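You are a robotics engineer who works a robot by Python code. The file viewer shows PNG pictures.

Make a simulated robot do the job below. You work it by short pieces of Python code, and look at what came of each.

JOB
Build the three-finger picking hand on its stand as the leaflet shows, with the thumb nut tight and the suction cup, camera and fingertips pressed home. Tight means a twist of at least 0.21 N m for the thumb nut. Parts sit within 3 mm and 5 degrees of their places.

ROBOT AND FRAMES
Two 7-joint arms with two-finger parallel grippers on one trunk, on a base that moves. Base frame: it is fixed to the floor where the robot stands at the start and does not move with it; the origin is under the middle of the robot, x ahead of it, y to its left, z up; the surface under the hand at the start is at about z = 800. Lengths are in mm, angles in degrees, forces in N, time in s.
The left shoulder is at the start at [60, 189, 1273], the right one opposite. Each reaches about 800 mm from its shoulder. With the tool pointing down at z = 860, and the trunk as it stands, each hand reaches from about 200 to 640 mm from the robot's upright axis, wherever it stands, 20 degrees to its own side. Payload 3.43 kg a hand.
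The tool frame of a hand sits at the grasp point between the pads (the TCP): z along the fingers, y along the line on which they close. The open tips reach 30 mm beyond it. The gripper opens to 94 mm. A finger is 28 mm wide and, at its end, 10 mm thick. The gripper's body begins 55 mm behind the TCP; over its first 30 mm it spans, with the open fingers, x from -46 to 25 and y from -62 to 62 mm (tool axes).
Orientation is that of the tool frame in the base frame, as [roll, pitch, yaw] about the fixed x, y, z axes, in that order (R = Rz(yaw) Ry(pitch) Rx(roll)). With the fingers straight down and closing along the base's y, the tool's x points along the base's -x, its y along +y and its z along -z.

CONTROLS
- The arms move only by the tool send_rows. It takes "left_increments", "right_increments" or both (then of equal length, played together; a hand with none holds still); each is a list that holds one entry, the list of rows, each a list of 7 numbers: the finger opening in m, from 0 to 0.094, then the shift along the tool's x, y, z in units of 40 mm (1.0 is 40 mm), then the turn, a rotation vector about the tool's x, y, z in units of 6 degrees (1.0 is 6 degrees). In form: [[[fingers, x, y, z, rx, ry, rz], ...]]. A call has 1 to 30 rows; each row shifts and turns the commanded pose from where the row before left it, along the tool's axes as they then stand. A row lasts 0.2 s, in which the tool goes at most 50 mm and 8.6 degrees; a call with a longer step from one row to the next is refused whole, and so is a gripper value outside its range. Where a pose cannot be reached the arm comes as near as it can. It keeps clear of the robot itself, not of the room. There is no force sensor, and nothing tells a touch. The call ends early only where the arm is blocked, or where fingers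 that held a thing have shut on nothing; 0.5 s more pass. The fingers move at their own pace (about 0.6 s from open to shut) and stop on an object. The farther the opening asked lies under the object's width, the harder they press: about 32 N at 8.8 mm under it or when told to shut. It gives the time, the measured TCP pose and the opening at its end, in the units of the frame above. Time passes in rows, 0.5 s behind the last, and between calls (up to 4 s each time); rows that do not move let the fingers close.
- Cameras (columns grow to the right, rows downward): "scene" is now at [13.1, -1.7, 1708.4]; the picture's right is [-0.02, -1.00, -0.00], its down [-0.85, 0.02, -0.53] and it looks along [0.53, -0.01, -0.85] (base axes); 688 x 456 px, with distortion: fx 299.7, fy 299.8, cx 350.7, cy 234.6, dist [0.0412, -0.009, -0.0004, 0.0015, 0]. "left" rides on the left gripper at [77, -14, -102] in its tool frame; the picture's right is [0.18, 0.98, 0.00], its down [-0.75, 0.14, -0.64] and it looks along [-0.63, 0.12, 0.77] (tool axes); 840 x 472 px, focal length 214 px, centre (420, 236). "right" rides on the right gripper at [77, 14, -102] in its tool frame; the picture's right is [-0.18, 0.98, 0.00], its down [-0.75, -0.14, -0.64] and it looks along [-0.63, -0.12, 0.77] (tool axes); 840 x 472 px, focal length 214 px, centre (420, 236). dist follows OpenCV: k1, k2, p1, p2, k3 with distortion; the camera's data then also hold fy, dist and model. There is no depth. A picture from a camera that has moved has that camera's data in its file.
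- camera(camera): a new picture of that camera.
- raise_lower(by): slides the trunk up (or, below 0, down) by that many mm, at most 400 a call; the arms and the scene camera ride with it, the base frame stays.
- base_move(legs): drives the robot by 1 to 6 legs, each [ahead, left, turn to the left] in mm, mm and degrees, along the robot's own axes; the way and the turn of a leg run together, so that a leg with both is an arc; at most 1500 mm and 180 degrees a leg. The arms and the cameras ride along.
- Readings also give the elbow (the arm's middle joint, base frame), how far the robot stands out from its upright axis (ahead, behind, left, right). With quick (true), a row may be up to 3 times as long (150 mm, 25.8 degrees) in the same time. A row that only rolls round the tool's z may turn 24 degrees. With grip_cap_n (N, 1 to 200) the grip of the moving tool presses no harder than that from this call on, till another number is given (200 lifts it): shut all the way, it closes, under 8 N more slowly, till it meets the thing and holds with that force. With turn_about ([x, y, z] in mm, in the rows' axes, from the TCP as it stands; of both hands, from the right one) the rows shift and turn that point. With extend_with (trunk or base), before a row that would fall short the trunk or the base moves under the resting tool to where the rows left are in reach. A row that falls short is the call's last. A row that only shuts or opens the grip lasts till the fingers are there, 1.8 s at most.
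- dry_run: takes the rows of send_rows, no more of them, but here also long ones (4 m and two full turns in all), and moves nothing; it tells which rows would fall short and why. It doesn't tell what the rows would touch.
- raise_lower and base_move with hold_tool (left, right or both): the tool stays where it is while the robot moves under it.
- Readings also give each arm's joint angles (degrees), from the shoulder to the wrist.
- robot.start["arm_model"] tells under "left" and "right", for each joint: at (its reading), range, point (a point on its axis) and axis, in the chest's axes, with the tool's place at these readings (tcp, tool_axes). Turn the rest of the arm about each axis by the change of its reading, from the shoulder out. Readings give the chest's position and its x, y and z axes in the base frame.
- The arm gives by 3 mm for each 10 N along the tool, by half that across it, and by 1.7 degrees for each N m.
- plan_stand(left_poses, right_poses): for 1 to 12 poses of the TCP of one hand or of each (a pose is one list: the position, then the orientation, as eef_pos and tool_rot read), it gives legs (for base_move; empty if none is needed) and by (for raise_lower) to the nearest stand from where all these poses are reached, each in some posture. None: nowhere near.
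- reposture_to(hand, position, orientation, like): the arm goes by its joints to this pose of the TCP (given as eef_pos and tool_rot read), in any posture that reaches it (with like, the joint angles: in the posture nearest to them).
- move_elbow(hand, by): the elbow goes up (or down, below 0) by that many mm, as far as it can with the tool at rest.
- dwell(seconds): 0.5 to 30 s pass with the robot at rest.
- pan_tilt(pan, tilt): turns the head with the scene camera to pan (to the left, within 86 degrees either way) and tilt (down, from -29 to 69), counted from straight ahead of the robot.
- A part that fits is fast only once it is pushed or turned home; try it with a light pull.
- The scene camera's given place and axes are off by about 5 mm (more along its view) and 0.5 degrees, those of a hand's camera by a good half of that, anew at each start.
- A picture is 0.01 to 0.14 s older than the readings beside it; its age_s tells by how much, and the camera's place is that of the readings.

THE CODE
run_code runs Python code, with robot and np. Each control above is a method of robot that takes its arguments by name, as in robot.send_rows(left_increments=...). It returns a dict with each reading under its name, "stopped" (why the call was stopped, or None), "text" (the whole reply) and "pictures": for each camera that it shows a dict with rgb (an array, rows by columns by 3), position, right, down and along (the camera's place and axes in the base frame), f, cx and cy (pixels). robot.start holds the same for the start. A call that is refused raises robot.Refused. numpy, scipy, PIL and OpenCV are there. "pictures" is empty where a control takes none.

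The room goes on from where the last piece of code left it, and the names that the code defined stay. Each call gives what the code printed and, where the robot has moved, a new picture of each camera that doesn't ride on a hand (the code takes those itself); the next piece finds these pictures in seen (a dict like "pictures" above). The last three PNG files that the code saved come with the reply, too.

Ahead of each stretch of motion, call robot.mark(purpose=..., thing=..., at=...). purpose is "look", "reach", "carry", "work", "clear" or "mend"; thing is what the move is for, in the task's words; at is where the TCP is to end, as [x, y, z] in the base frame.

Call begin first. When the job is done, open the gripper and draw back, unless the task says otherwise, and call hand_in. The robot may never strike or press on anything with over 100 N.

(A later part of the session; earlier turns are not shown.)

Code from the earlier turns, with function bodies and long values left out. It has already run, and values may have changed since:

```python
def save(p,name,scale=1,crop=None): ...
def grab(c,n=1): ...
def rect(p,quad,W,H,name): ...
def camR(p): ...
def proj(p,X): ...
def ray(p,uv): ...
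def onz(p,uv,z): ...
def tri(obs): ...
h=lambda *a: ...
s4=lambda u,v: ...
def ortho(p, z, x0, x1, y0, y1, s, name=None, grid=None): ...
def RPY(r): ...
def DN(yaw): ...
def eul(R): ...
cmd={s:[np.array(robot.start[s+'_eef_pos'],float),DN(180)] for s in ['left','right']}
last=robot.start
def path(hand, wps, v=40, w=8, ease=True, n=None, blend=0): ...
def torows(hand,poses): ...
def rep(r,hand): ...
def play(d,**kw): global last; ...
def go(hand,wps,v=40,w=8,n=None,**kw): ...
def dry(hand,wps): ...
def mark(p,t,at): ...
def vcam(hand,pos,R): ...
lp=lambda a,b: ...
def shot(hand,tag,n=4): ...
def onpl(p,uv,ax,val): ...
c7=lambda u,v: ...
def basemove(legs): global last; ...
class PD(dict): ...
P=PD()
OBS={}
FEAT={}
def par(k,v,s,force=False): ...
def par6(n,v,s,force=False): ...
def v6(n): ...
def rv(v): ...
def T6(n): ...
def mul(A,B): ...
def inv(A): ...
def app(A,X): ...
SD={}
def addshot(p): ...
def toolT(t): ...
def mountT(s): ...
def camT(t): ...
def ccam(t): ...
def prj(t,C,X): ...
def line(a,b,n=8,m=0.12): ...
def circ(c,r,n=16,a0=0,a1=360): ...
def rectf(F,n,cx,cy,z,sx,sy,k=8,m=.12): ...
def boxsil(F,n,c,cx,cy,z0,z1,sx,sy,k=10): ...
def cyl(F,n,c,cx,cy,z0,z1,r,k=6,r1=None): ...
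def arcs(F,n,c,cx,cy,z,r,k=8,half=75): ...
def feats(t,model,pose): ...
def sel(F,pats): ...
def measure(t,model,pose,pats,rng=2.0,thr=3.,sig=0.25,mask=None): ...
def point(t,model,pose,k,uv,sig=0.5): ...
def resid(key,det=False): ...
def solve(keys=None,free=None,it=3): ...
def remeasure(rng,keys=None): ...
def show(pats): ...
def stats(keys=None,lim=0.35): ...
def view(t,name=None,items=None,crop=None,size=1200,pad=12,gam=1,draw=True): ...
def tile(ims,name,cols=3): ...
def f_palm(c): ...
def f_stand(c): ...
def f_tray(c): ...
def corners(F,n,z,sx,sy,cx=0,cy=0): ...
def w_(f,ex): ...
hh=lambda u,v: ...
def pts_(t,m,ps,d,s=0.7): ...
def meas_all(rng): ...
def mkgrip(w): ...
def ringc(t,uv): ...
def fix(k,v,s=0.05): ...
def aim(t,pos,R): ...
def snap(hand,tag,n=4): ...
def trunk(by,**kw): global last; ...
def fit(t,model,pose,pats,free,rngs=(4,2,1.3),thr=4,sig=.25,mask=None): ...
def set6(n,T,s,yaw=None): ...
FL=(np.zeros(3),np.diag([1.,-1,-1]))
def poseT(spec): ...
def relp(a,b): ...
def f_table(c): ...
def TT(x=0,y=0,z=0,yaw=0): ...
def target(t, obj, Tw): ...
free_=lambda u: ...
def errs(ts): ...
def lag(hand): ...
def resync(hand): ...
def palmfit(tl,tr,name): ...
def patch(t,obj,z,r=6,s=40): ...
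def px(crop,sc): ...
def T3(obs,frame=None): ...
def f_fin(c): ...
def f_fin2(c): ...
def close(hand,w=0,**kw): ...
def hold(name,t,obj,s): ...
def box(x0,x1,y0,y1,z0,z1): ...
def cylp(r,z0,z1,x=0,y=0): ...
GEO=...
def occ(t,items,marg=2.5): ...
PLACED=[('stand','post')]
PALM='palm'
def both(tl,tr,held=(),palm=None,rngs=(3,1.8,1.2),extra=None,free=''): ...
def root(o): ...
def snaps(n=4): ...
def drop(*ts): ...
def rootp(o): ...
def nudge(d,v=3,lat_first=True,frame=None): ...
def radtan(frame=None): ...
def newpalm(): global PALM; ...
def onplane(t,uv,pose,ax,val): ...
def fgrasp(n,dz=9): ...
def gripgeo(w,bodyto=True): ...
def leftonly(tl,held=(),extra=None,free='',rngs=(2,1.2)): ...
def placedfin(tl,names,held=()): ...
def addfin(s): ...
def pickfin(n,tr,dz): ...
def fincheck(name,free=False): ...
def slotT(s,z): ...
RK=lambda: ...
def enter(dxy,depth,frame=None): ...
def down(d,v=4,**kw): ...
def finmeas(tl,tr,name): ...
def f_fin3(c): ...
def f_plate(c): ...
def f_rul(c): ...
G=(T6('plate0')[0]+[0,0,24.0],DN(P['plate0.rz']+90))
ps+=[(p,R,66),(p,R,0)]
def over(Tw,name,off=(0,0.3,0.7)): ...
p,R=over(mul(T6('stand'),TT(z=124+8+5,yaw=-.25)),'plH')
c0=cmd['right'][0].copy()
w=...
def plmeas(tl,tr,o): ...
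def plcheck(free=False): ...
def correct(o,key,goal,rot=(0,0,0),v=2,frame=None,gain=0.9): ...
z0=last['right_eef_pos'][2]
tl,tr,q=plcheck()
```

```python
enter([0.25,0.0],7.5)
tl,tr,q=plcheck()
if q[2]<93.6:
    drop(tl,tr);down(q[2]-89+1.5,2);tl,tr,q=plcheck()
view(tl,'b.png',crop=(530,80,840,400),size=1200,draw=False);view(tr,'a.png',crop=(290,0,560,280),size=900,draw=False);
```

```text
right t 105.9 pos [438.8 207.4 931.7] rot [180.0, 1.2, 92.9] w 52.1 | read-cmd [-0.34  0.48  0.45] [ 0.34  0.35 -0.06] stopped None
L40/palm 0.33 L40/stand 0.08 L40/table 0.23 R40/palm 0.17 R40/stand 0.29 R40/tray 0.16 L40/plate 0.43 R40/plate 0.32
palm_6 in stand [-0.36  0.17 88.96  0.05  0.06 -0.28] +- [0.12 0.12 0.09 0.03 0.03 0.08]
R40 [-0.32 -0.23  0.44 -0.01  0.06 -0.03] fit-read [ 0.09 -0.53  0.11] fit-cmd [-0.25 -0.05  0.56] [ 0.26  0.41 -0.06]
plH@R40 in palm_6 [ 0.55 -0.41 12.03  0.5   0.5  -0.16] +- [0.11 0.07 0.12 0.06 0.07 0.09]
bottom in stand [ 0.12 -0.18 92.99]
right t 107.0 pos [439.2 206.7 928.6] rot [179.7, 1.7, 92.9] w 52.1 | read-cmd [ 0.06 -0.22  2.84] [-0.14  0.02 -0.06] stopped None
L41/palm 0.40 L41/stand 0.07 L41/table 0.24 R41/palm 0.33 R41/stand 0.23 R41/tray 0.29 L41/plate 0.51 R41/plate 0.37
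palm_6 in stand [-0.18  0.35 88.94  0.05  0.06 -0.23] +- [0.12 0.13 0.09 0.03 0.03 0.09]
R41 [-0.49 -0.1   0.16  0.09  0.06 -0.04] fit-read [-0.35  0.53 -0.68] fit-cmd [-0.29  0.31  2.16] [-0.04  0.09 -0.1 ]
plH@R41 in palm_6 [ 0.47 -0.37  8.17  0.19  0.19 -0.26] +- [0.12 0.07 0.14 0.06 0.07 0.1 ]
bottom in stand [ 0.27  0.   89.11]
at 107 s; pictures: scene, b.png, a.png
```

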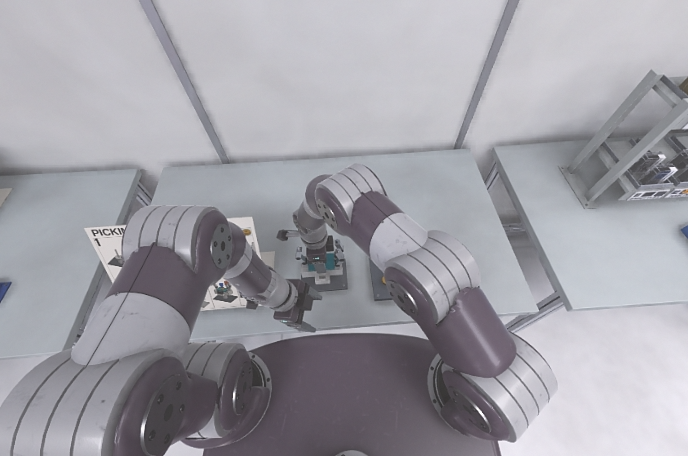

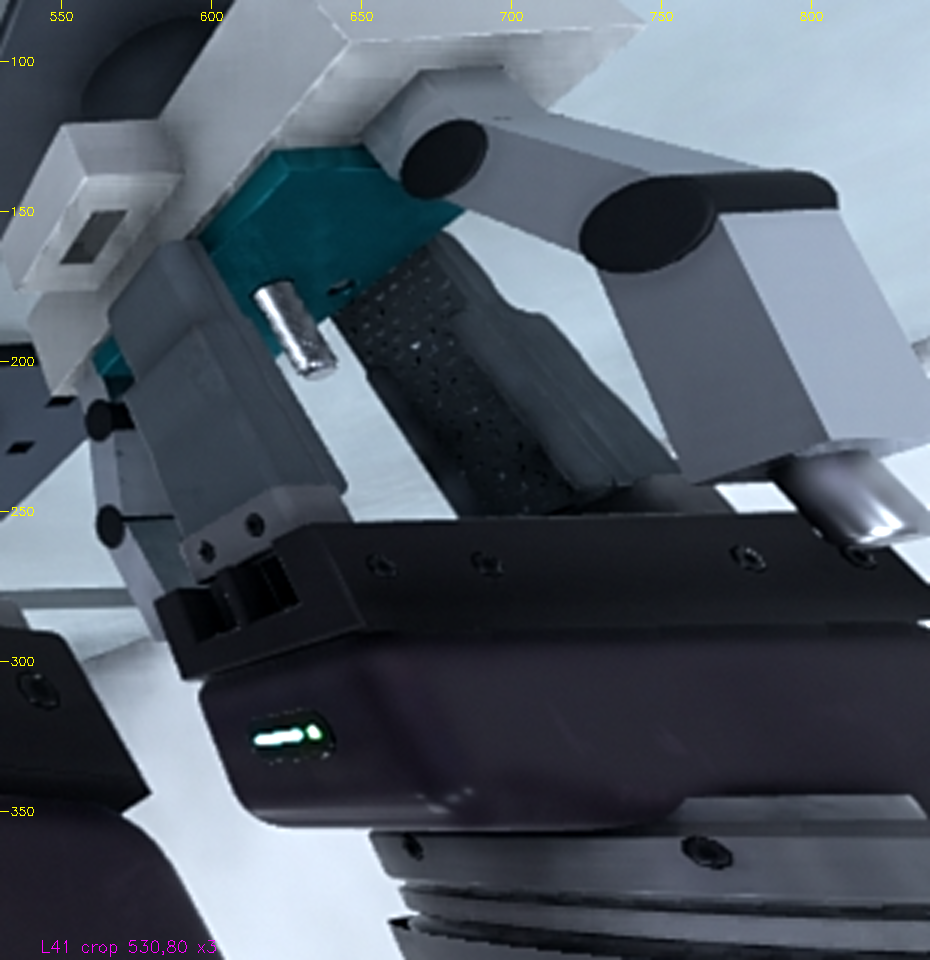

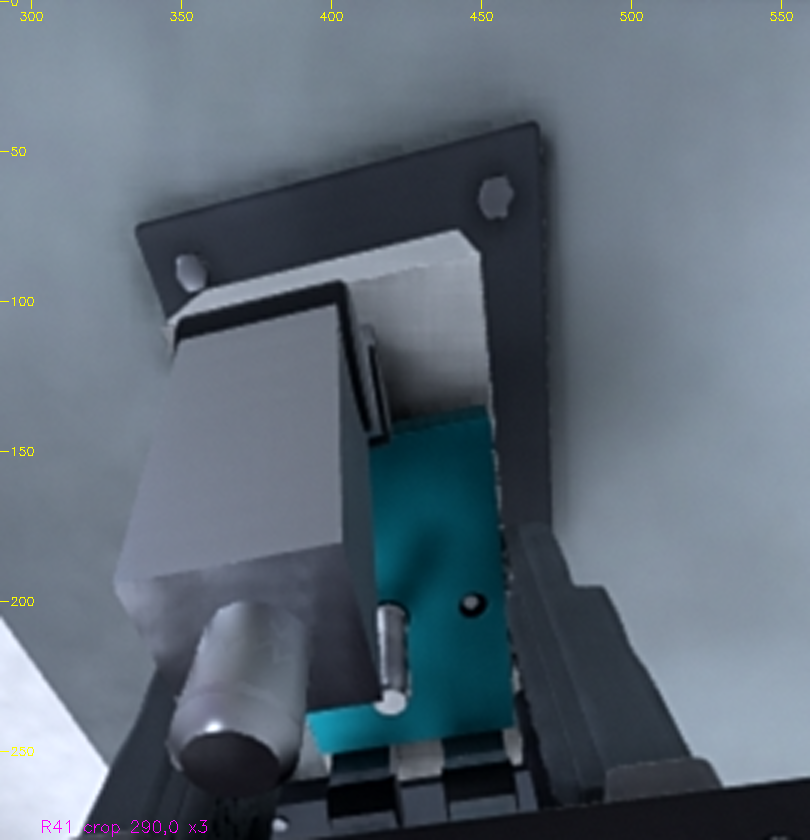

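```python
set6('plate',poseT('plH@'+tr),[.5,.5,.3,.2,.2,.5])
set6('fT',T6('fT'),[.3,.5,.7,3,1,1]);P['fT.rx']+=2
for rg in(5,3,1.5):
    measure(tl,'fin','fT','k1 k2 _[pd]FL _[pd]BR _[pd]BL topL',rg,3,.4);measure(tr,'fin','fT','_topB topR topL _dBR _dBL _dFR',rg*2,2,.6);solve([(tl,'fin','fT'),(tr,'fin','fT')],'fT.*')
relp('fT',PALM);print('peg',app(mul(inv(T6('stand')),T6('fT')),[P['fi.tx'],0,P['fi.tz']]))
view(tr,'a.png',items=[('fin','fT',None),('fin','fT','_peg*')],crop=(310,80,460,280),size=900)
a=px((530,80),3)
for uv in [(313,523),(360,627),(157,597),(186,680),(200,690),(245,815)]: print(onplane(tl,a(*uv),'tool@'+tr,1,-45))
def trit(obs):
    A=np.zeros((3,3));b=np.zeros(3)
    for t,l,uv in obs:
        C=mul(inv(toolT(l)),camT(t));d=C[1]@np.array([(uv[0]-419.5)/214,(uv[1]-235.5)/214,1]);d/=np.linalg.norm(d);M=np.eye(3)-np.outer(d,d);A+=M;b+=M@C[0]
    return np.linalg.solve(A,b)
a=px((500,0),5);b=px((500,0),6)
for u,v,w in [((1138,690),(805,585),(805,660)),((1280,462),(882,405),(868,478))]:
    print(trit([('R3','L7',a(*u)),('R4','L8',a(*v)),('R5','L9',b(*w))]),onplane('R4',a(*v),'tool@L8',0,-46),onplane('R3',a(*u),'tool@L7',0,-46))
for k,v,s in [('a',15,2),('hr',4,1),('t',12,3)]: par('nu.'+k,v,s)
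def f_nut(c):
    F={};a_=P['nu.a'];h_=a_*np.tan(np.radians(15))
    for i in range(12):
        Rz=rv([0,0,30*i]);near=(Rz.T@c)[0]>a_+1
        F['t%02d'%i]=line([a_,-h_,0],[a_,h_,0],3,.25)@Rz.T
        if near: F['_b%02d'%i]=line([a_,-h_,-P['nu.t']],[a_,h_,-P['nu.t']],3,.25)@Rz.T
    F['hole']=circ([0,0,0],P['nu.hr'],12);return F
FEAT['nut']=f_nut
a=px((480,115),12);V=np.array([onz(ccam('R36'),a(*u),829.8) for u in [(412,162),(565,175),(660,258),(681,398),(630,535),(522,652),(385,707),(248,705),(155,632),(120,507),(158,368),(262,240)]])
c_=V.mean(0);an=np.degrees(np.angle(np.exp(12j*np.arctan2(V[:,1]-c_[1],V[:,0]-c_[0])).mean()))/12+15;print(c_,an)
par6('nut0',list(c_)+[0,0,an],[3,3,3,.05,.05,10],True)
for rg in(2,1.2):
    for t in('R36b','R13','R0','R3','L0'): measure(t,'nut','nut0','*',rg,4,.3)
    solve([k for k in OBS if k[1]=='nut'],'nut0.* nu.*')
show('nut0.* nu.*');view('R36b','b.png',items=[('nut','nut0','* _b*')],size=800,gam=.6);
```

```text
fT in palm_6 [-0.06 49.66  0.28  0.12 -2.32 89.99] +- [0.14 0.1  0.05 0.1  0.08 0.15]
peg [  0.26  53.17 179.32]
[ 22.48 -45.   -54.26]
[ 20.94 -45.   -73.36]
[-24.24 -45.   -53.61]
[-25.28 -45.   -73.52]
[-22.09 -45.   -76.35]
[ -23.28  -45.   -101.68]
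[-48.46  12.16 -64.72] [-46.    13.22 -62.52] [-46.    13.94 -62.43]
[-46.22 -14.78 -62.35] [-46.   -15.39 -62.7 ] [-46.   -14.54 -62.01]
[406.9    4.08 829.8 ] 19.48557342546168
nut0.x=407.08(0.04)  nut0.y=4.15(0.04)  nut0.z=829.45(0.09)  nut0.rx=-0.00(0.05)  nut0.ry=0.00(0.05)  nut0.rz=19.63(0.89)
nu.a=14.66(0.03)  nu.hr=4.03(0.04)  nu.t=12.00(3.00)
at 107 s; pictures: a.png, b.png
```

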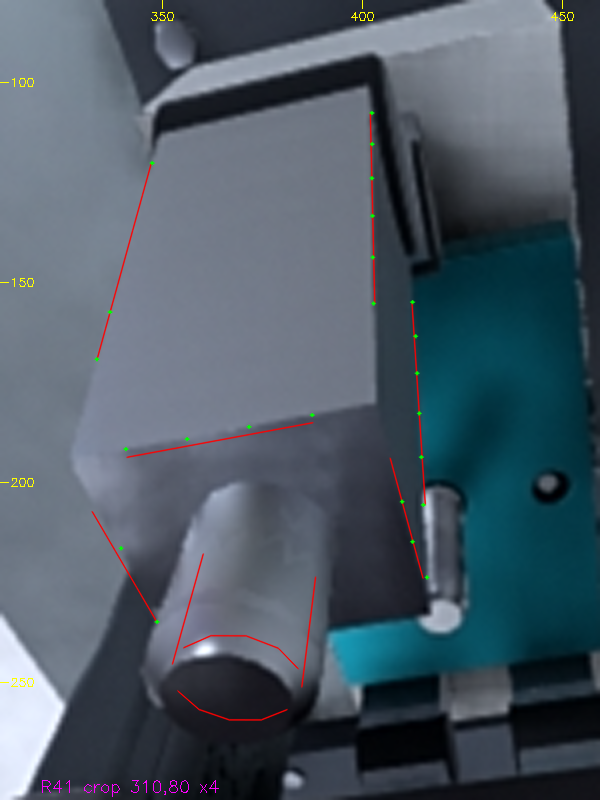

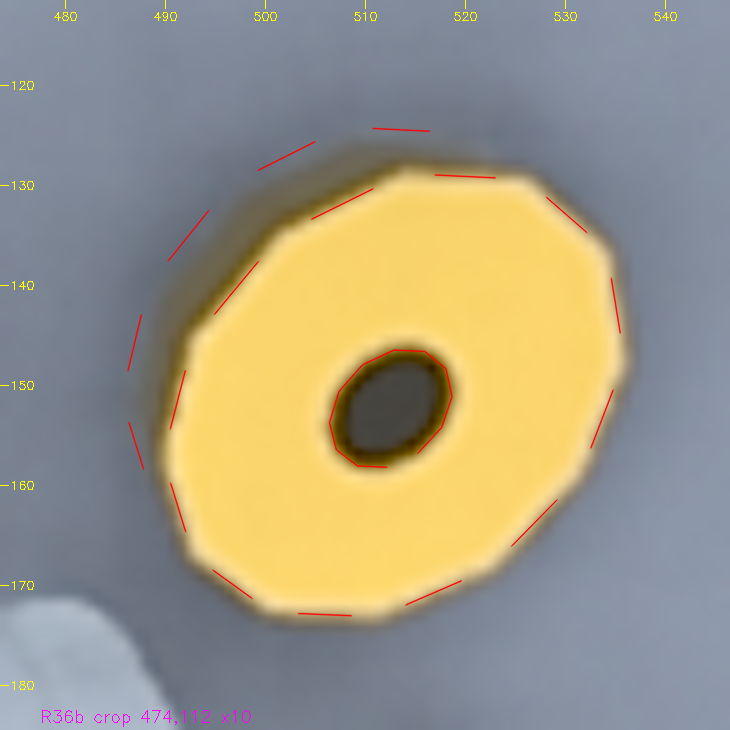

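```python
drop(tl,tr);PLACED.append(('plate','plate'))
c0=cmd['right'][0]+[0,0,1.8];R=cmd['right'][1]
mark('clear','plate',c0+[0,0,115])
play({'right':[(c0,R,0),(c0,R,62)]})
GN=(T6('nut0')[0]+[0,0,24],DN(P['nut0.rz']+210));p,Rg=aim('R36',*GN)
mark('reach','thumb nut',p+[0,0,24])
go('right',[(c0+[0,1,30],R,62,16),(c0+[0,2,112],R,62),(c0+[0,-40,125],DN(115),62),([420,90,1030],DN(160),42),(p+[0,5,80],DN(222),42),(p+[0,0,24],Rg,42,22)],v=38,w=8.5)
tl,tr=snaps();newpalm()
for s in 'AB': set6('f'+s,mul(mul(slotT(s,0.4),TT(1.8,0,0)),(np.zeros(3),rv([0,-1.5,0]))),[.3,.6,.6,2,1,1])
set6('fT',T6('fT'),[.3,.6,.6,2,1,1])
placedfin(tl,['fA','fB','fT'])
for rg in (3,1.5): measure(tr,'nut','nut0','*',rg,4,.25,occ(tr,[]));measure(tr,'tray','tray','plL plF plB plR',rg,4,.3,occ(tr,[]));solve([k for k in OBS if k[0]==tr],'s%s.*'%tr)
stats([k for k in OBS if k[0]==tr]);errs([tr])
view(tr,'a.png',crop=(100,0,840,400),size=1500);view(tl,'b.png',crop=(530,80,840,320),size=1300);
```

```text
right t 107.6 pos [439.4 206.3 928.3] rot [179.7, 1.7, 92.9] w 61.6 | read-cmd [ 0.26 -0.62  0.74] [-0.14  0.02 -0.06] stopped None
right t 113.6 pos [406.7   4.7 878.4] rot [-179.9, 0.2, -130.2] w 41.9 | read-cmd [-0.24  1.36  0.63] [0.15 0.03 0.02] stopped None
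palm_7 in stand [-0.27  0.21 88.97  0.05  0.06 -0.2 ] +- [0.14 0.21 0.09 0.03 0.03 0.09]
fA in palm_7 [-14.93 -49.98   0.27  -0.39  -2.46 -90.2 ] +- [0.27 0.34 0.24 0.47 0.65 0.37]
 peg [-14.7  -52.81 179.28]
fB in palm_7 [ 15.01 -50.1    0.28  -0.3   -2.17 -89.97] +- [0.29 0.3  0.26 0.58 0.65 0.4 ]
 peg [ 15.12 -53.48 179.24]
fT in palm_7 [-0.18 49.86  0.52  0.17 -2.6  89.82] +- [0.21 0.13 0.18 0.2  0.11 0.16]
 peg [  0.11  52.8  179.6 ]
('R42', 'nut', 'nut0') rms 0.08 {}
('R42', 'tray', 'tray') rms 0.28 {}
R42 [-0.17 -0.45 -0.44 -0.06 -0.06 -0.02] fit-read [ 0.2  -0.81 -0.83] fit-cmd [-0.04  0.55 -0.2 ] [ 0.13 -0.01 -0.03]
at 114 s; pictures: scene, a.png, b.png
```

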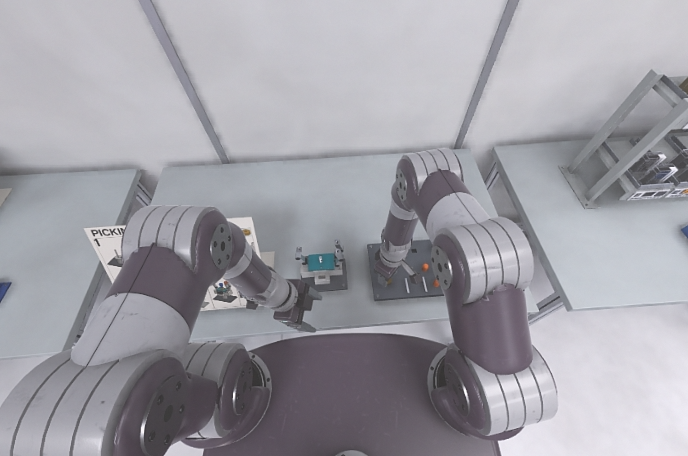

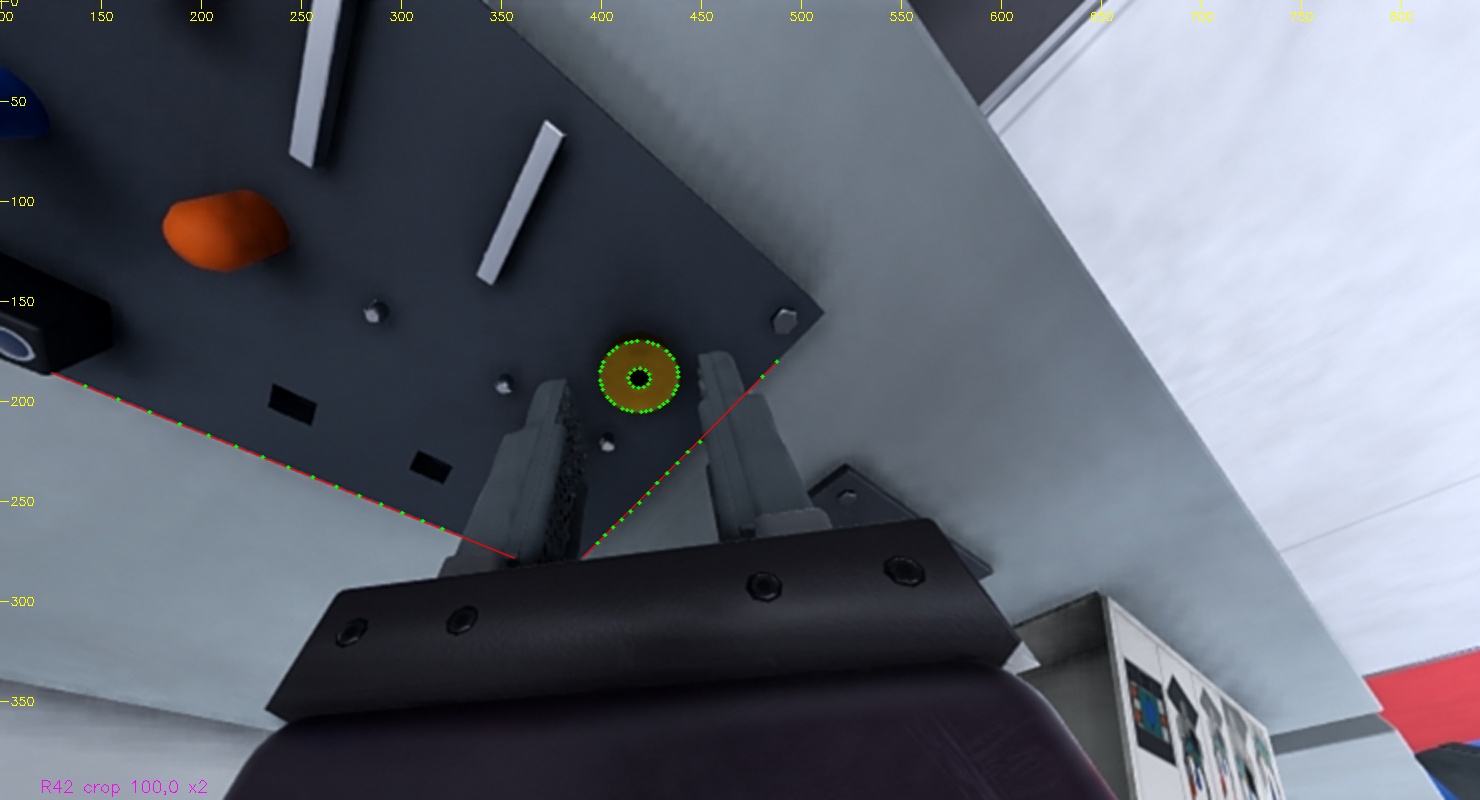

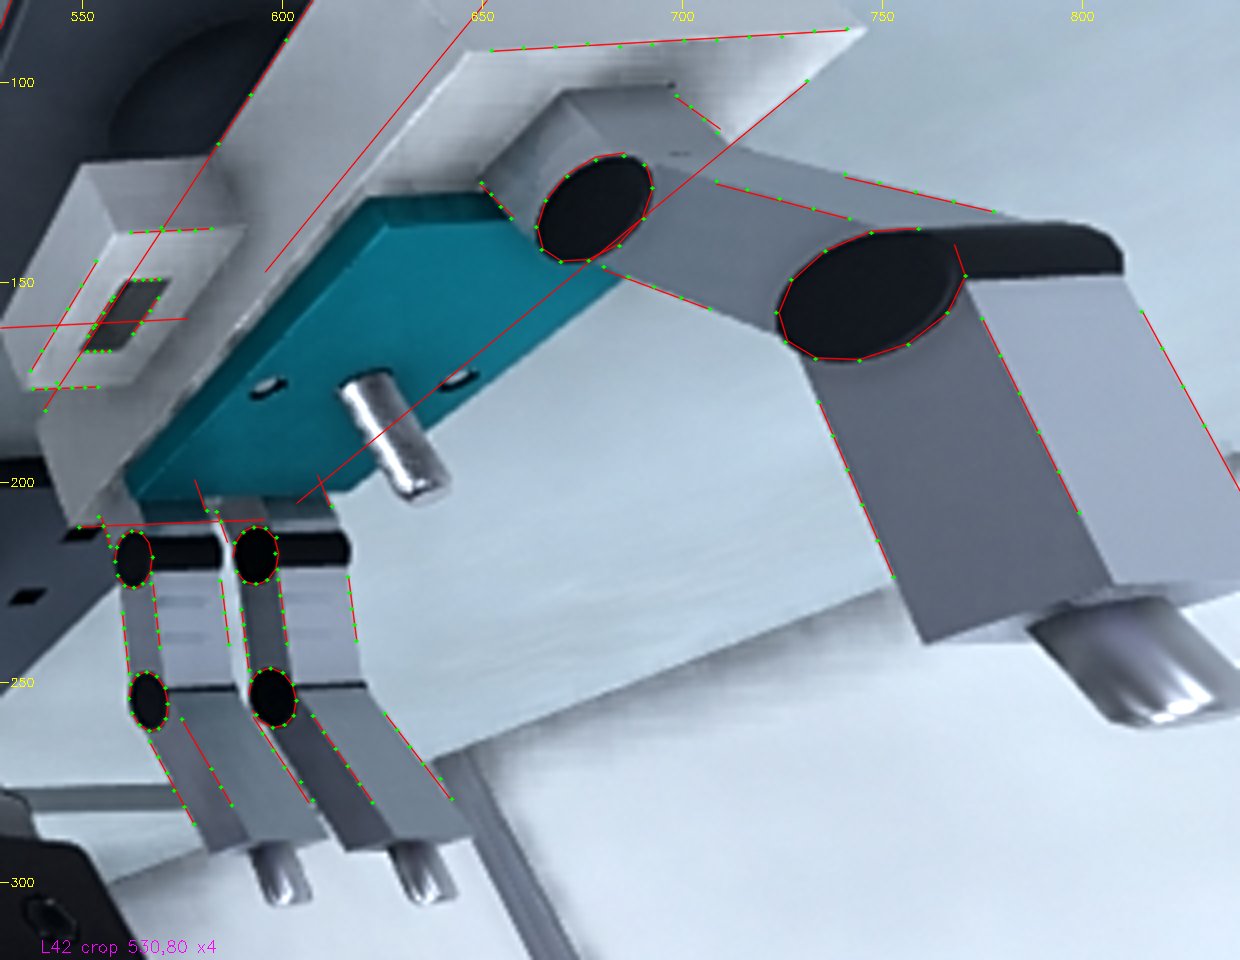

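```python
print(T3([('L0',hh(690,340)),('R0',hh(1048,210)),('R3',hh(908,229)),('R13',hh(760,182))]))
p,R=aim('R42',*GN);mark('reach','thumb nut',p)
ps=path('right',[(p,R,42)],v=10);ps+=[(p,R,42),(p,R,0)];play({'right':ps})
assert 26<last['right_gripper_width']<31
set6('nuH',mul(inv(mul(GN,FL)),T6('nut0')),[1.2,.5,1.2,.7,1.5,1.5]);fix('nu.t',10,1)
p=app(T6('stand'),[0,0,124+10+24+4]);R=rv([0.05,-.3,0])@DN(363.4);c0=cmd['right'][0].copy()
w=[(c0+[0,0,40],cmd['right'][1],None,20),([420,50,1000],DN(290)),([434,110,1045],DN(335)),([p[0],p[1]-6,1045],R),([p[0],p[1],1034],R,None,14),(p+[0,0,12],R,None,24),(p,R,None,6)]
r=robot.dry_run(right_increments=[torows('right',[(np.array(a[0],float),a[1],0) for a in w])]);print(r['text']);assert 'every row' in r['text']
mark('carry','thumb nut',p)
go('right',w,v=35,w=8.5);print(last['right_joint angles'])
GEO['nut']=[cylp(15.2,-10,0)]
PL_L='topL sh? pk? _botL _botF'
def numeas(tl,tr,o):
    def f(rg):
        gr=[('tool@'+tr,gripgeo(SD[tr]['w']))];zt=poseT(o)[0][2]-P['stand.z'];po=[('stand',[cylp(3.8,zt,124.5)])] if zt<124 else []
        FING=[('fT','finP'),('fA','finP'),('fB','finP')]
        measure(tl,'nut',o,'t* _b*',rg,4,.3,occ(tl,[('fT','finP')]+[('tool@'+tr,[g for g in gripgeo(SD[tr]['w'],False) if np.linalg.norm(app(toolT(tr),g.mean(0))[:2]-camT(tl)[0][:2])<np.linalg.norm(poseT(o)[0][:2]-camT(tl)[0][:2])+3])]+po,1.5))
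        measure(tr,'nut',o,'t* hole _b*',rg,4,.25,occ(tr,FING+po,1))
        measure(tr,'plate','plate','top? hF hB',rg,4,.3,occ(tr,FING+[(o,'nut'),('stand','post')]))
        measure(tl,'plate','plate','topB topR _botF _botL',rg,4,.3,occ(tl,[('fT','finP'),(o,'nut'),('stand','post')]+gr))
    return f
def nucheck(name='nuH',free=False):
    tl,tr=snaps();o=name+'@'+tr
    both(tl,tr,[(o,'nut')],extra=numeas(tl,tr,o),free=name+'.* plate.* nu.t' if free else '',rngs=(3,2.5,1.5,1.2));relp(o,'stand')
    q=app(mul(inv(T6('stand')),poseT(o)),[0,0,-P['nu.t']]);print('bottom in stand',q);return tl,tr,q
tl,tr,q=nucheck(free=True);show('nuH.* nu.*');relp('plate',PALM)
view(tl,'b.png',crop=(560,120,720,260),size=1200);view(tr,'a.png',crop=(290,60,560,280),size=1150);
```

```text
(array([460.69,  -8.04, 835.76]), [array([0.4, 0.1]), array([0. , 0.2]), array([ 0.1, -0.3]), array([-1.1,  0.4])])
right t 115.3 pos [407.8   4.1 852.5] rot [179.8, -0.1, -130.2] w 28.1 | read-cmd [ 0.68  0.5  -1.15] [0.18 0.21 0.14] stopped None
every row is in reach
right t 121.2 pos [438.6 205.4 968.2] rot [-179.9, -0.3, 3.4] w 28.1 | read-cmd [-0.   -0.62 -0.12] [0.07 0.01 0.  ] stopped None
[-36.2, 51.3, 22.8, 74.8, -0.2, 30.7, -146.9]
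L43/palm 0.34 L43/stand 0.07 L43/table 0.24 R43/palm 0.39 R43/stand 0.17 R43/tray 0.08 L43/nut 0.35 R43/nut 0.30 R43/plate 0.27 L43/plate 0.26
palm_7 in stand [-0.42  0.37 88.93  0.06  0.06 -0.26] +- [0.11 0.13 0.08 0.03 0.03 0.08]
R43 [ 0.34  0.34  0.39  0.09  0.13 -0.01] fit-read [ 0.89  0.14 -0.23] fit-cmd [ 0.89 -0.48 -0.34] [ 0.19  0.15 -0.07]
nuH@R43 in stand [ -0.13  -0.37 137.44  -0.26   0.63 150.31] +- [0.13 0.16 0.12 0.41 0.28 0.92]
bottom in stand [ -0.03  -0.38 128.65]
nuH.x=-1.05(0.09)  nuH.y=0.07(0.05)  nuH.z=-24.21(0.16)  nuH.rx=-0.31(0.38)  nuH.ry=-0.53(0.32)  nuH.rz=150.37(0.92)
nu.a=14.66(0.03)  nu.hr=4.03(0.04)  nu.t=8.80(0.10)
plate in palm_7 [ 0.89 -0.35  8.14  0.24  0.35 -0.42] +- [0.1  0.1  0.1  0.12 0.14 0.16]
at 121 s; pictures: scene, b.png, a.png
```

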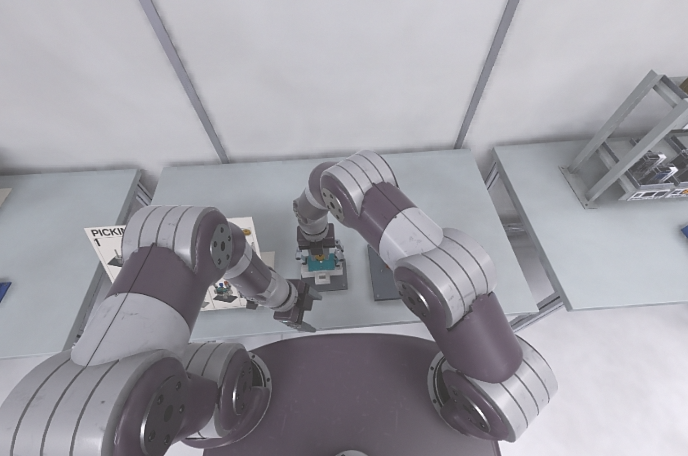

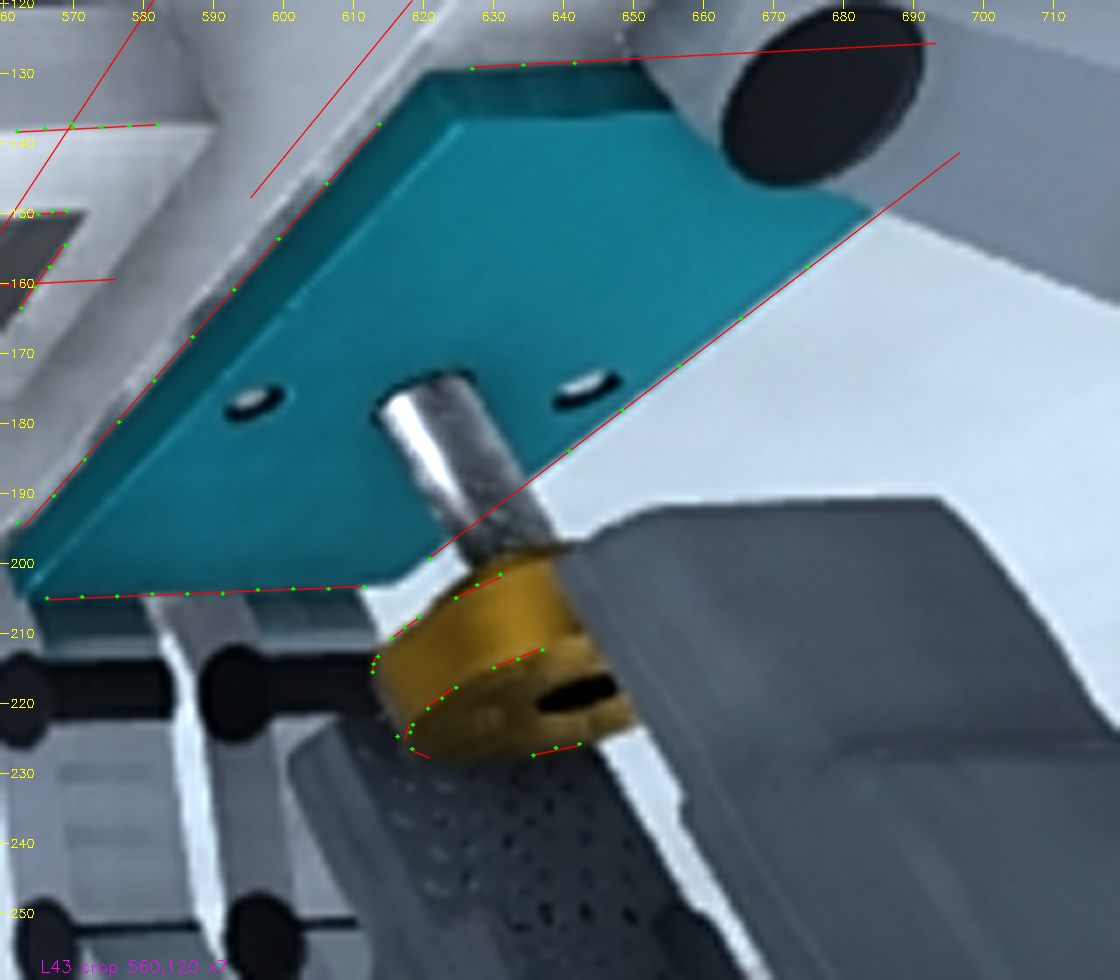

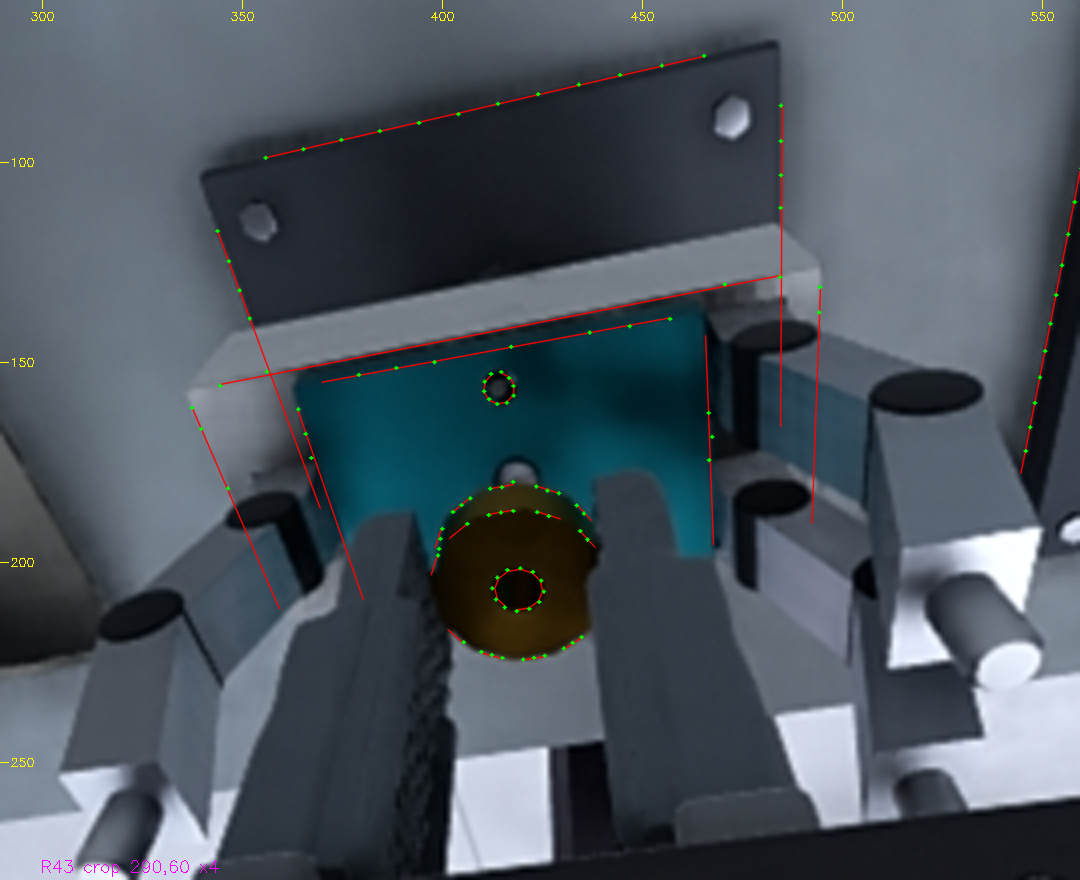

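```python
mark('carry','thumb nut',cmd['right'][0]-[0,0,7.5])
enter([-0.1,0.35],7.5,'stand')
tl,tr,q=nucheck()
view(tl,'b.png',crop=(560,120,720,260),size=900);view(tr,'a.png',crop=(360,140,480,250),size=900);
```

```text
right t 122.6 pos [439.2 206.  961.4] rot [-179.9, -0.3, 3.4] w 28.1 | read-cmd [ 0.72 -0.36  0.58] [0.07 0.01 0.  ] stopped None
L44/palm 0.33 L44/stand 0.07 L44/table 0.24 R44/palm 0.31 R44/stand 0.10 R44/tray 0.09 L44/nut 0.32 R44/nut 0.30 R44/plate 0.26 L44/plate 0.19
palm_7 in stand [-0.4   0.36 88.94  0.06  0.05 -0.29] +- [0.07 0.08 0.07 0.03 0.03 0.07]
R44 [ 0.06 -0.19  0.54  0.09  0.12 -0.03] fit-read [ 0.33 -0.42 -0.06] fit-cmd [ 1.05 -0.78  0.52] [ 0.15  0.15 -0.02]
nuH@R44 in stand [ -0.09  -0.35 130.81  -0.22   0.64 150.36] +- [0.06 0.07 0.07 0.03 0.04 0.03]
bottom in stand [  0.01  -0.37 122.01]
at 123 s; pictures: scene, b.png, a.png
```

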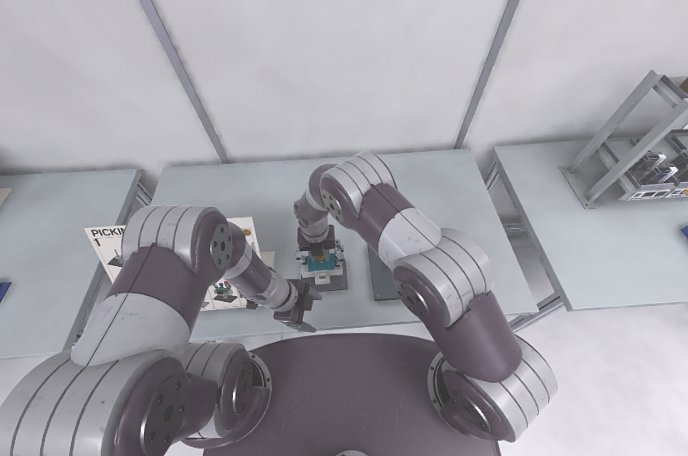

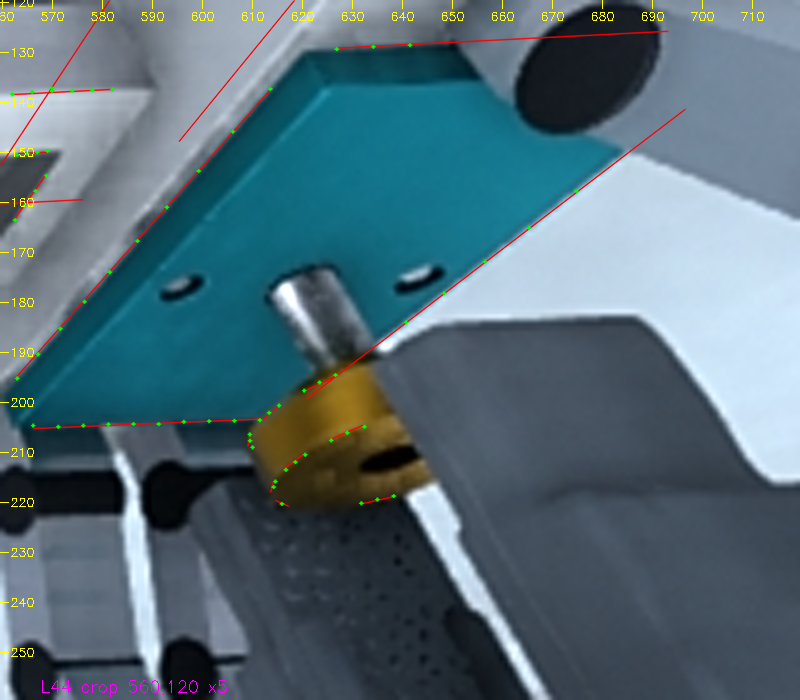

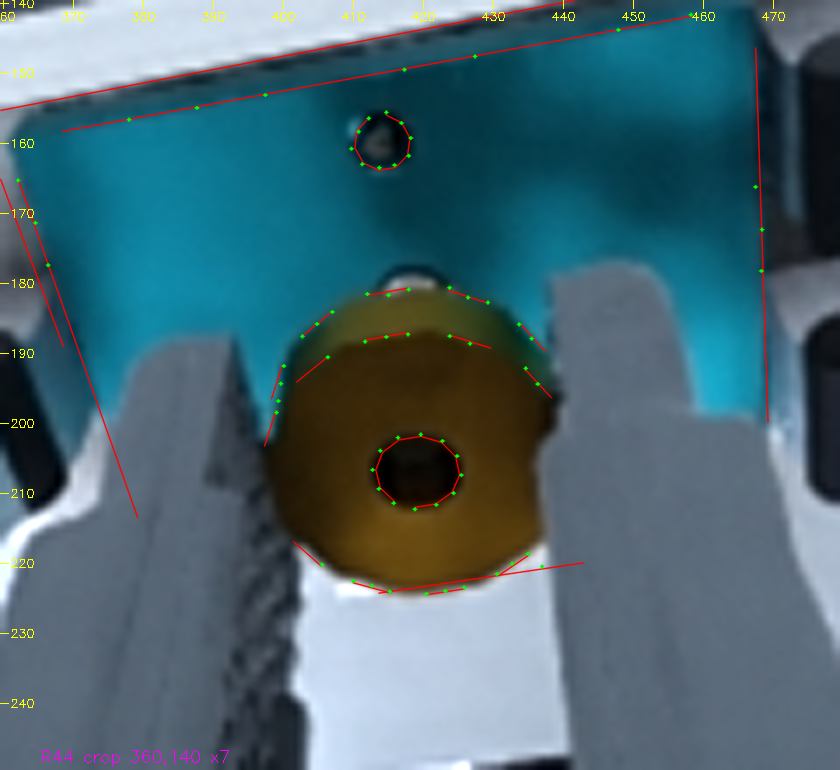

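```python
drop(tl,tr)
enter([-0.1,0.2],3.5,'stand')
tl,tr,q=nucheck()
```

```text
right t 123.5 pos [438.2 205.5 958.6] rot [-180.0, -0.5, 3.3] w 28.1 | read-cmd [-0.17 -1.06  1.28] [-0.02 -0.2  -0.1 ] stopped None
L45/palm 0.33 L45/stand 0.09 L45/table 0.24 R45/palm 0.33 R45/stand 0.11 R45/tray 0.08 L45/nut 0.25 R45/nut 0.31 R45/plate 0.20 L45/plate 0.15
palm_7 in stand [-0.39  0.45 88.9   0.06  0.05 -0.22] +- [0.08 0.08 0.07 0.03 0.03 0.08]
R45 [0.73 0.95 0.72 0.16 0.14 0.01] fit-read [ 0.92  0.38 -0.42] fit-cmd [ 0.75 -0.67  0.86] [ 0.17 -0.   -0.04]
nuH@R45 in stand [ -0.42  -0.02 127.64  -0.3    0.77 150.34] +- [0.06 0.07 0.07 0.03 0.04 0.03]
bottom in stand [ -0.3   -0.03 118.85]
at 124 s; pictures: scene
```

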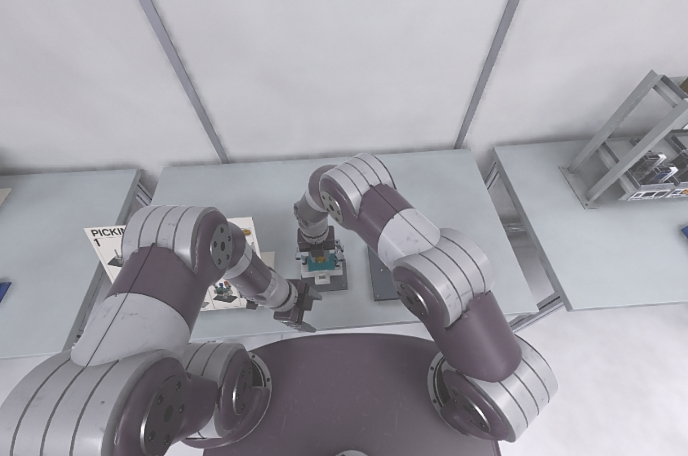

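```python
mark('carry','thumb nut',cmd['right'][0]-[0,0,14])
for d in (7,7):
    drop(tl,tr);q0=q[2];down(d,3.5);tl,tr,q=nucheck()
    if q0-q[2]<d-2: break
view(tl,'b.png',crop=(540,120,840,330),size=1300,draw=False);view(tr,'a.png',crop=(250,100,620,330),size=1200);
```

```text
right t 124.2 pos [437.6 206.4 949.7] rot [-179.9, -0.2, 3.4] w 27.3 | read-cmd [-0.77 -0.16 -0.62] [0.06 0.11 0.  ] stopped None
L46/palm 0.31 L46/stand 0.07 L46/table 0.23 R46/palm 0.41 R46/stand 0.20 R46/tray 0.14 L46/nut 0.48 R46/nut 0.96 R46/plate 0.34 L46/plate 0.30
palm_7 in stand [-0.42  0.39 88.95  0.07  0.04 -0.2 ] +- [0.07 0.08 0.07 0.03 0.03 0.07]
R46 [ 0.92 -0.07  0.66  0.14  0.09 -0.  ] fit-read [ 0.88 -0.49  0.87] fit-cmd [ 0.11 -0.65  0.26] [ 0.21  0.14 -0.01]
nuH@R46 in stand [ -1.12   0.07 120.04  -0.28   0.62 150.37] +- [0.06 0.07 0.08 0.03 0.04 0.03]
bottom in stand [ -1.01   0.06 111.25]
right t 124.9 pos [438.9 205.5 945.7] rot [-179.9, -0.2, 3.4] w 27.3 | read-cmd [ 0.53 -1.06  2.38] [0.06 0.11 0.  ] stopped None
L47/palm 0.31 L47/stand 0.08 L47/table 0.20 R47/palm 0.45 R47/stand 0.15 R47/tray 0.12 L47/nut 0.47 R47/nut 0.81 R47/plate 0.30 L47/plate 0.26
palm_7 in stand [-0.44  0.21 88.98  0.05  0.05 -0.22] +- [0.07 0.09 0.07 0.03 0.03 0.07]
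R47 [0.18 0.48 1.   0.18 0.12 0.02] fit-read [0.17 0.42 1.14] fit-cmd [ 0.7  -0.64  3.53] [ 0.2   0.17 -0.03]
nuH@R47 in stand [ -0.54   0.04 116.32  -0.26   0.61 150.35] +- [0.05 0.07 0.08 0.03 0.04 0.03]
bottom in stand [ -0.44   0.03 107.52]
at 125 s; pictures: scene, b.png, a.png
```

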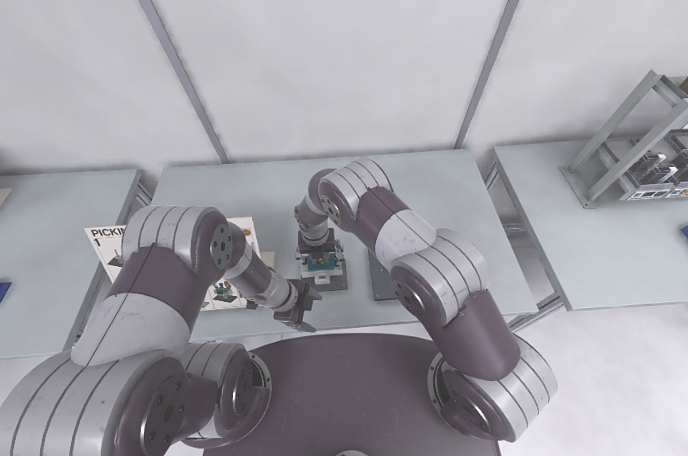

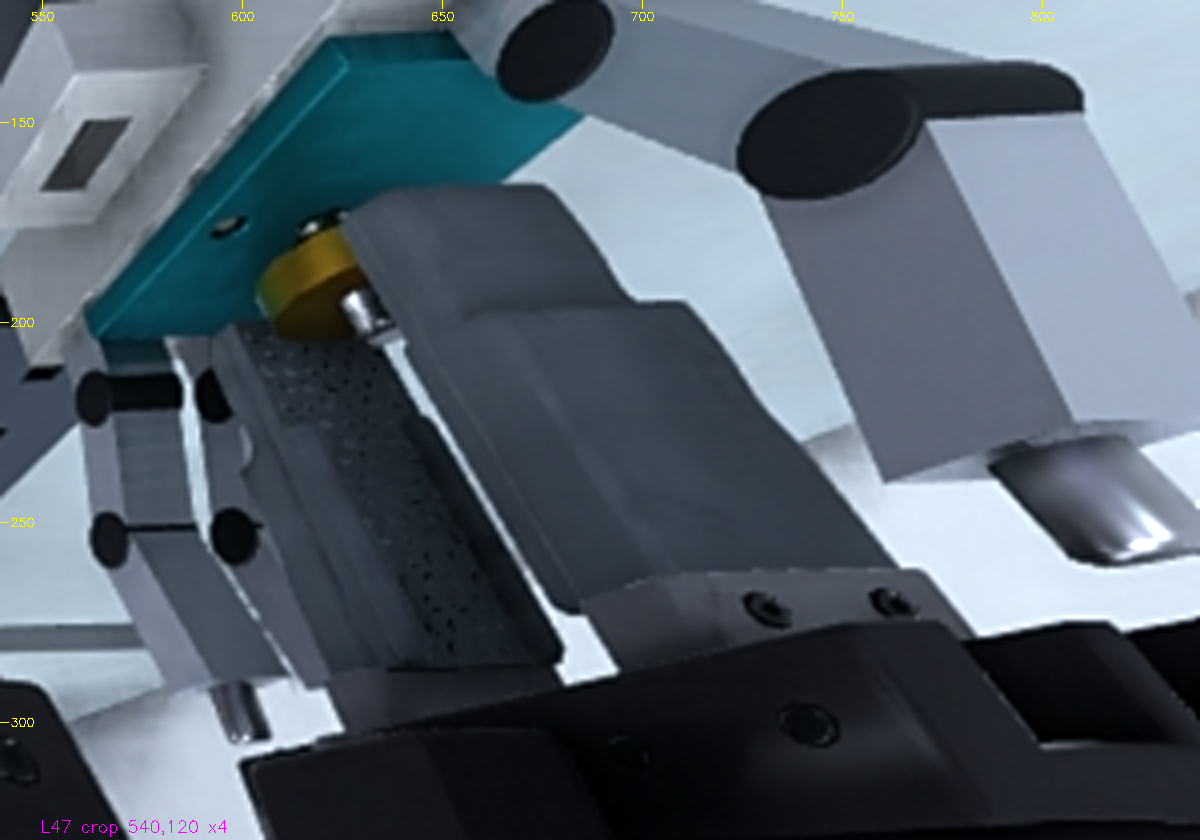

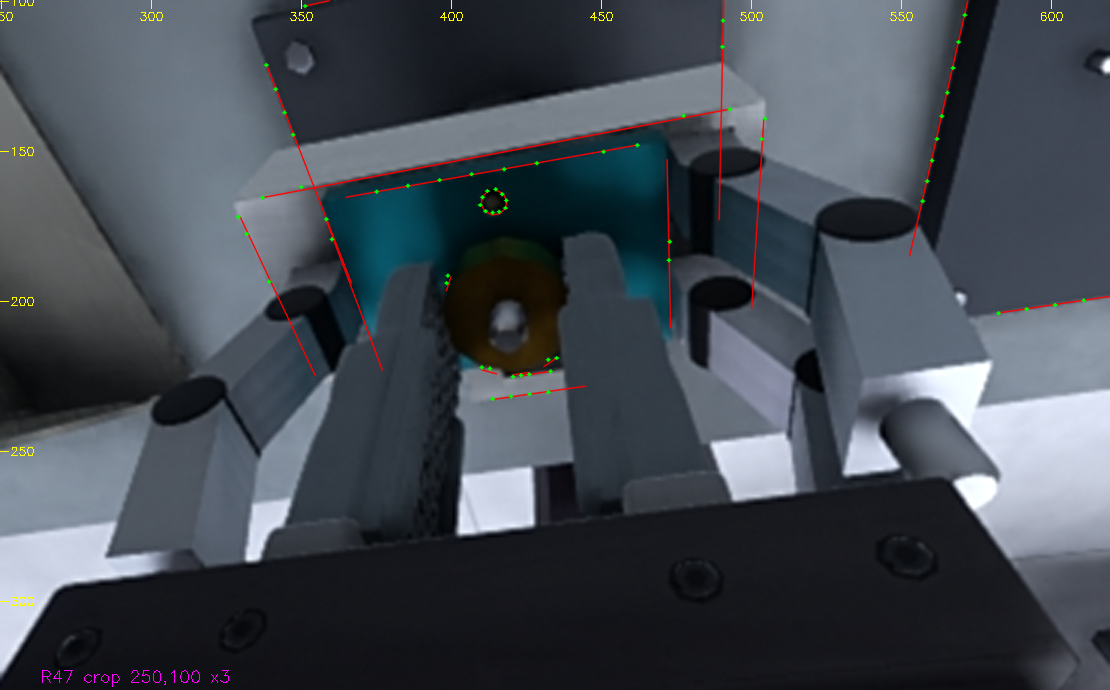

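```python
X=snap('right',tr+'b',16);X['pose']=tr;X=snap('left',tl+'b',12);X['pose']=tl
tile([view(t,items=[('nut','nuH@'+SD[t]['pose'],'t* _b*')],crop=(385,165,455,235),size=560,gam=.45) for t in ('R45','R46',tr+'b')]+[view(t,items=[('nut','nuH@R'+SD[t]['pose'][1:],'t* _b*')],crop=(590,160,660,230),size=560,gam=.6) for t in ('L45','L46',tl+'b')],'a.png')
```

```text
at 125 s; pictures: a.png
```

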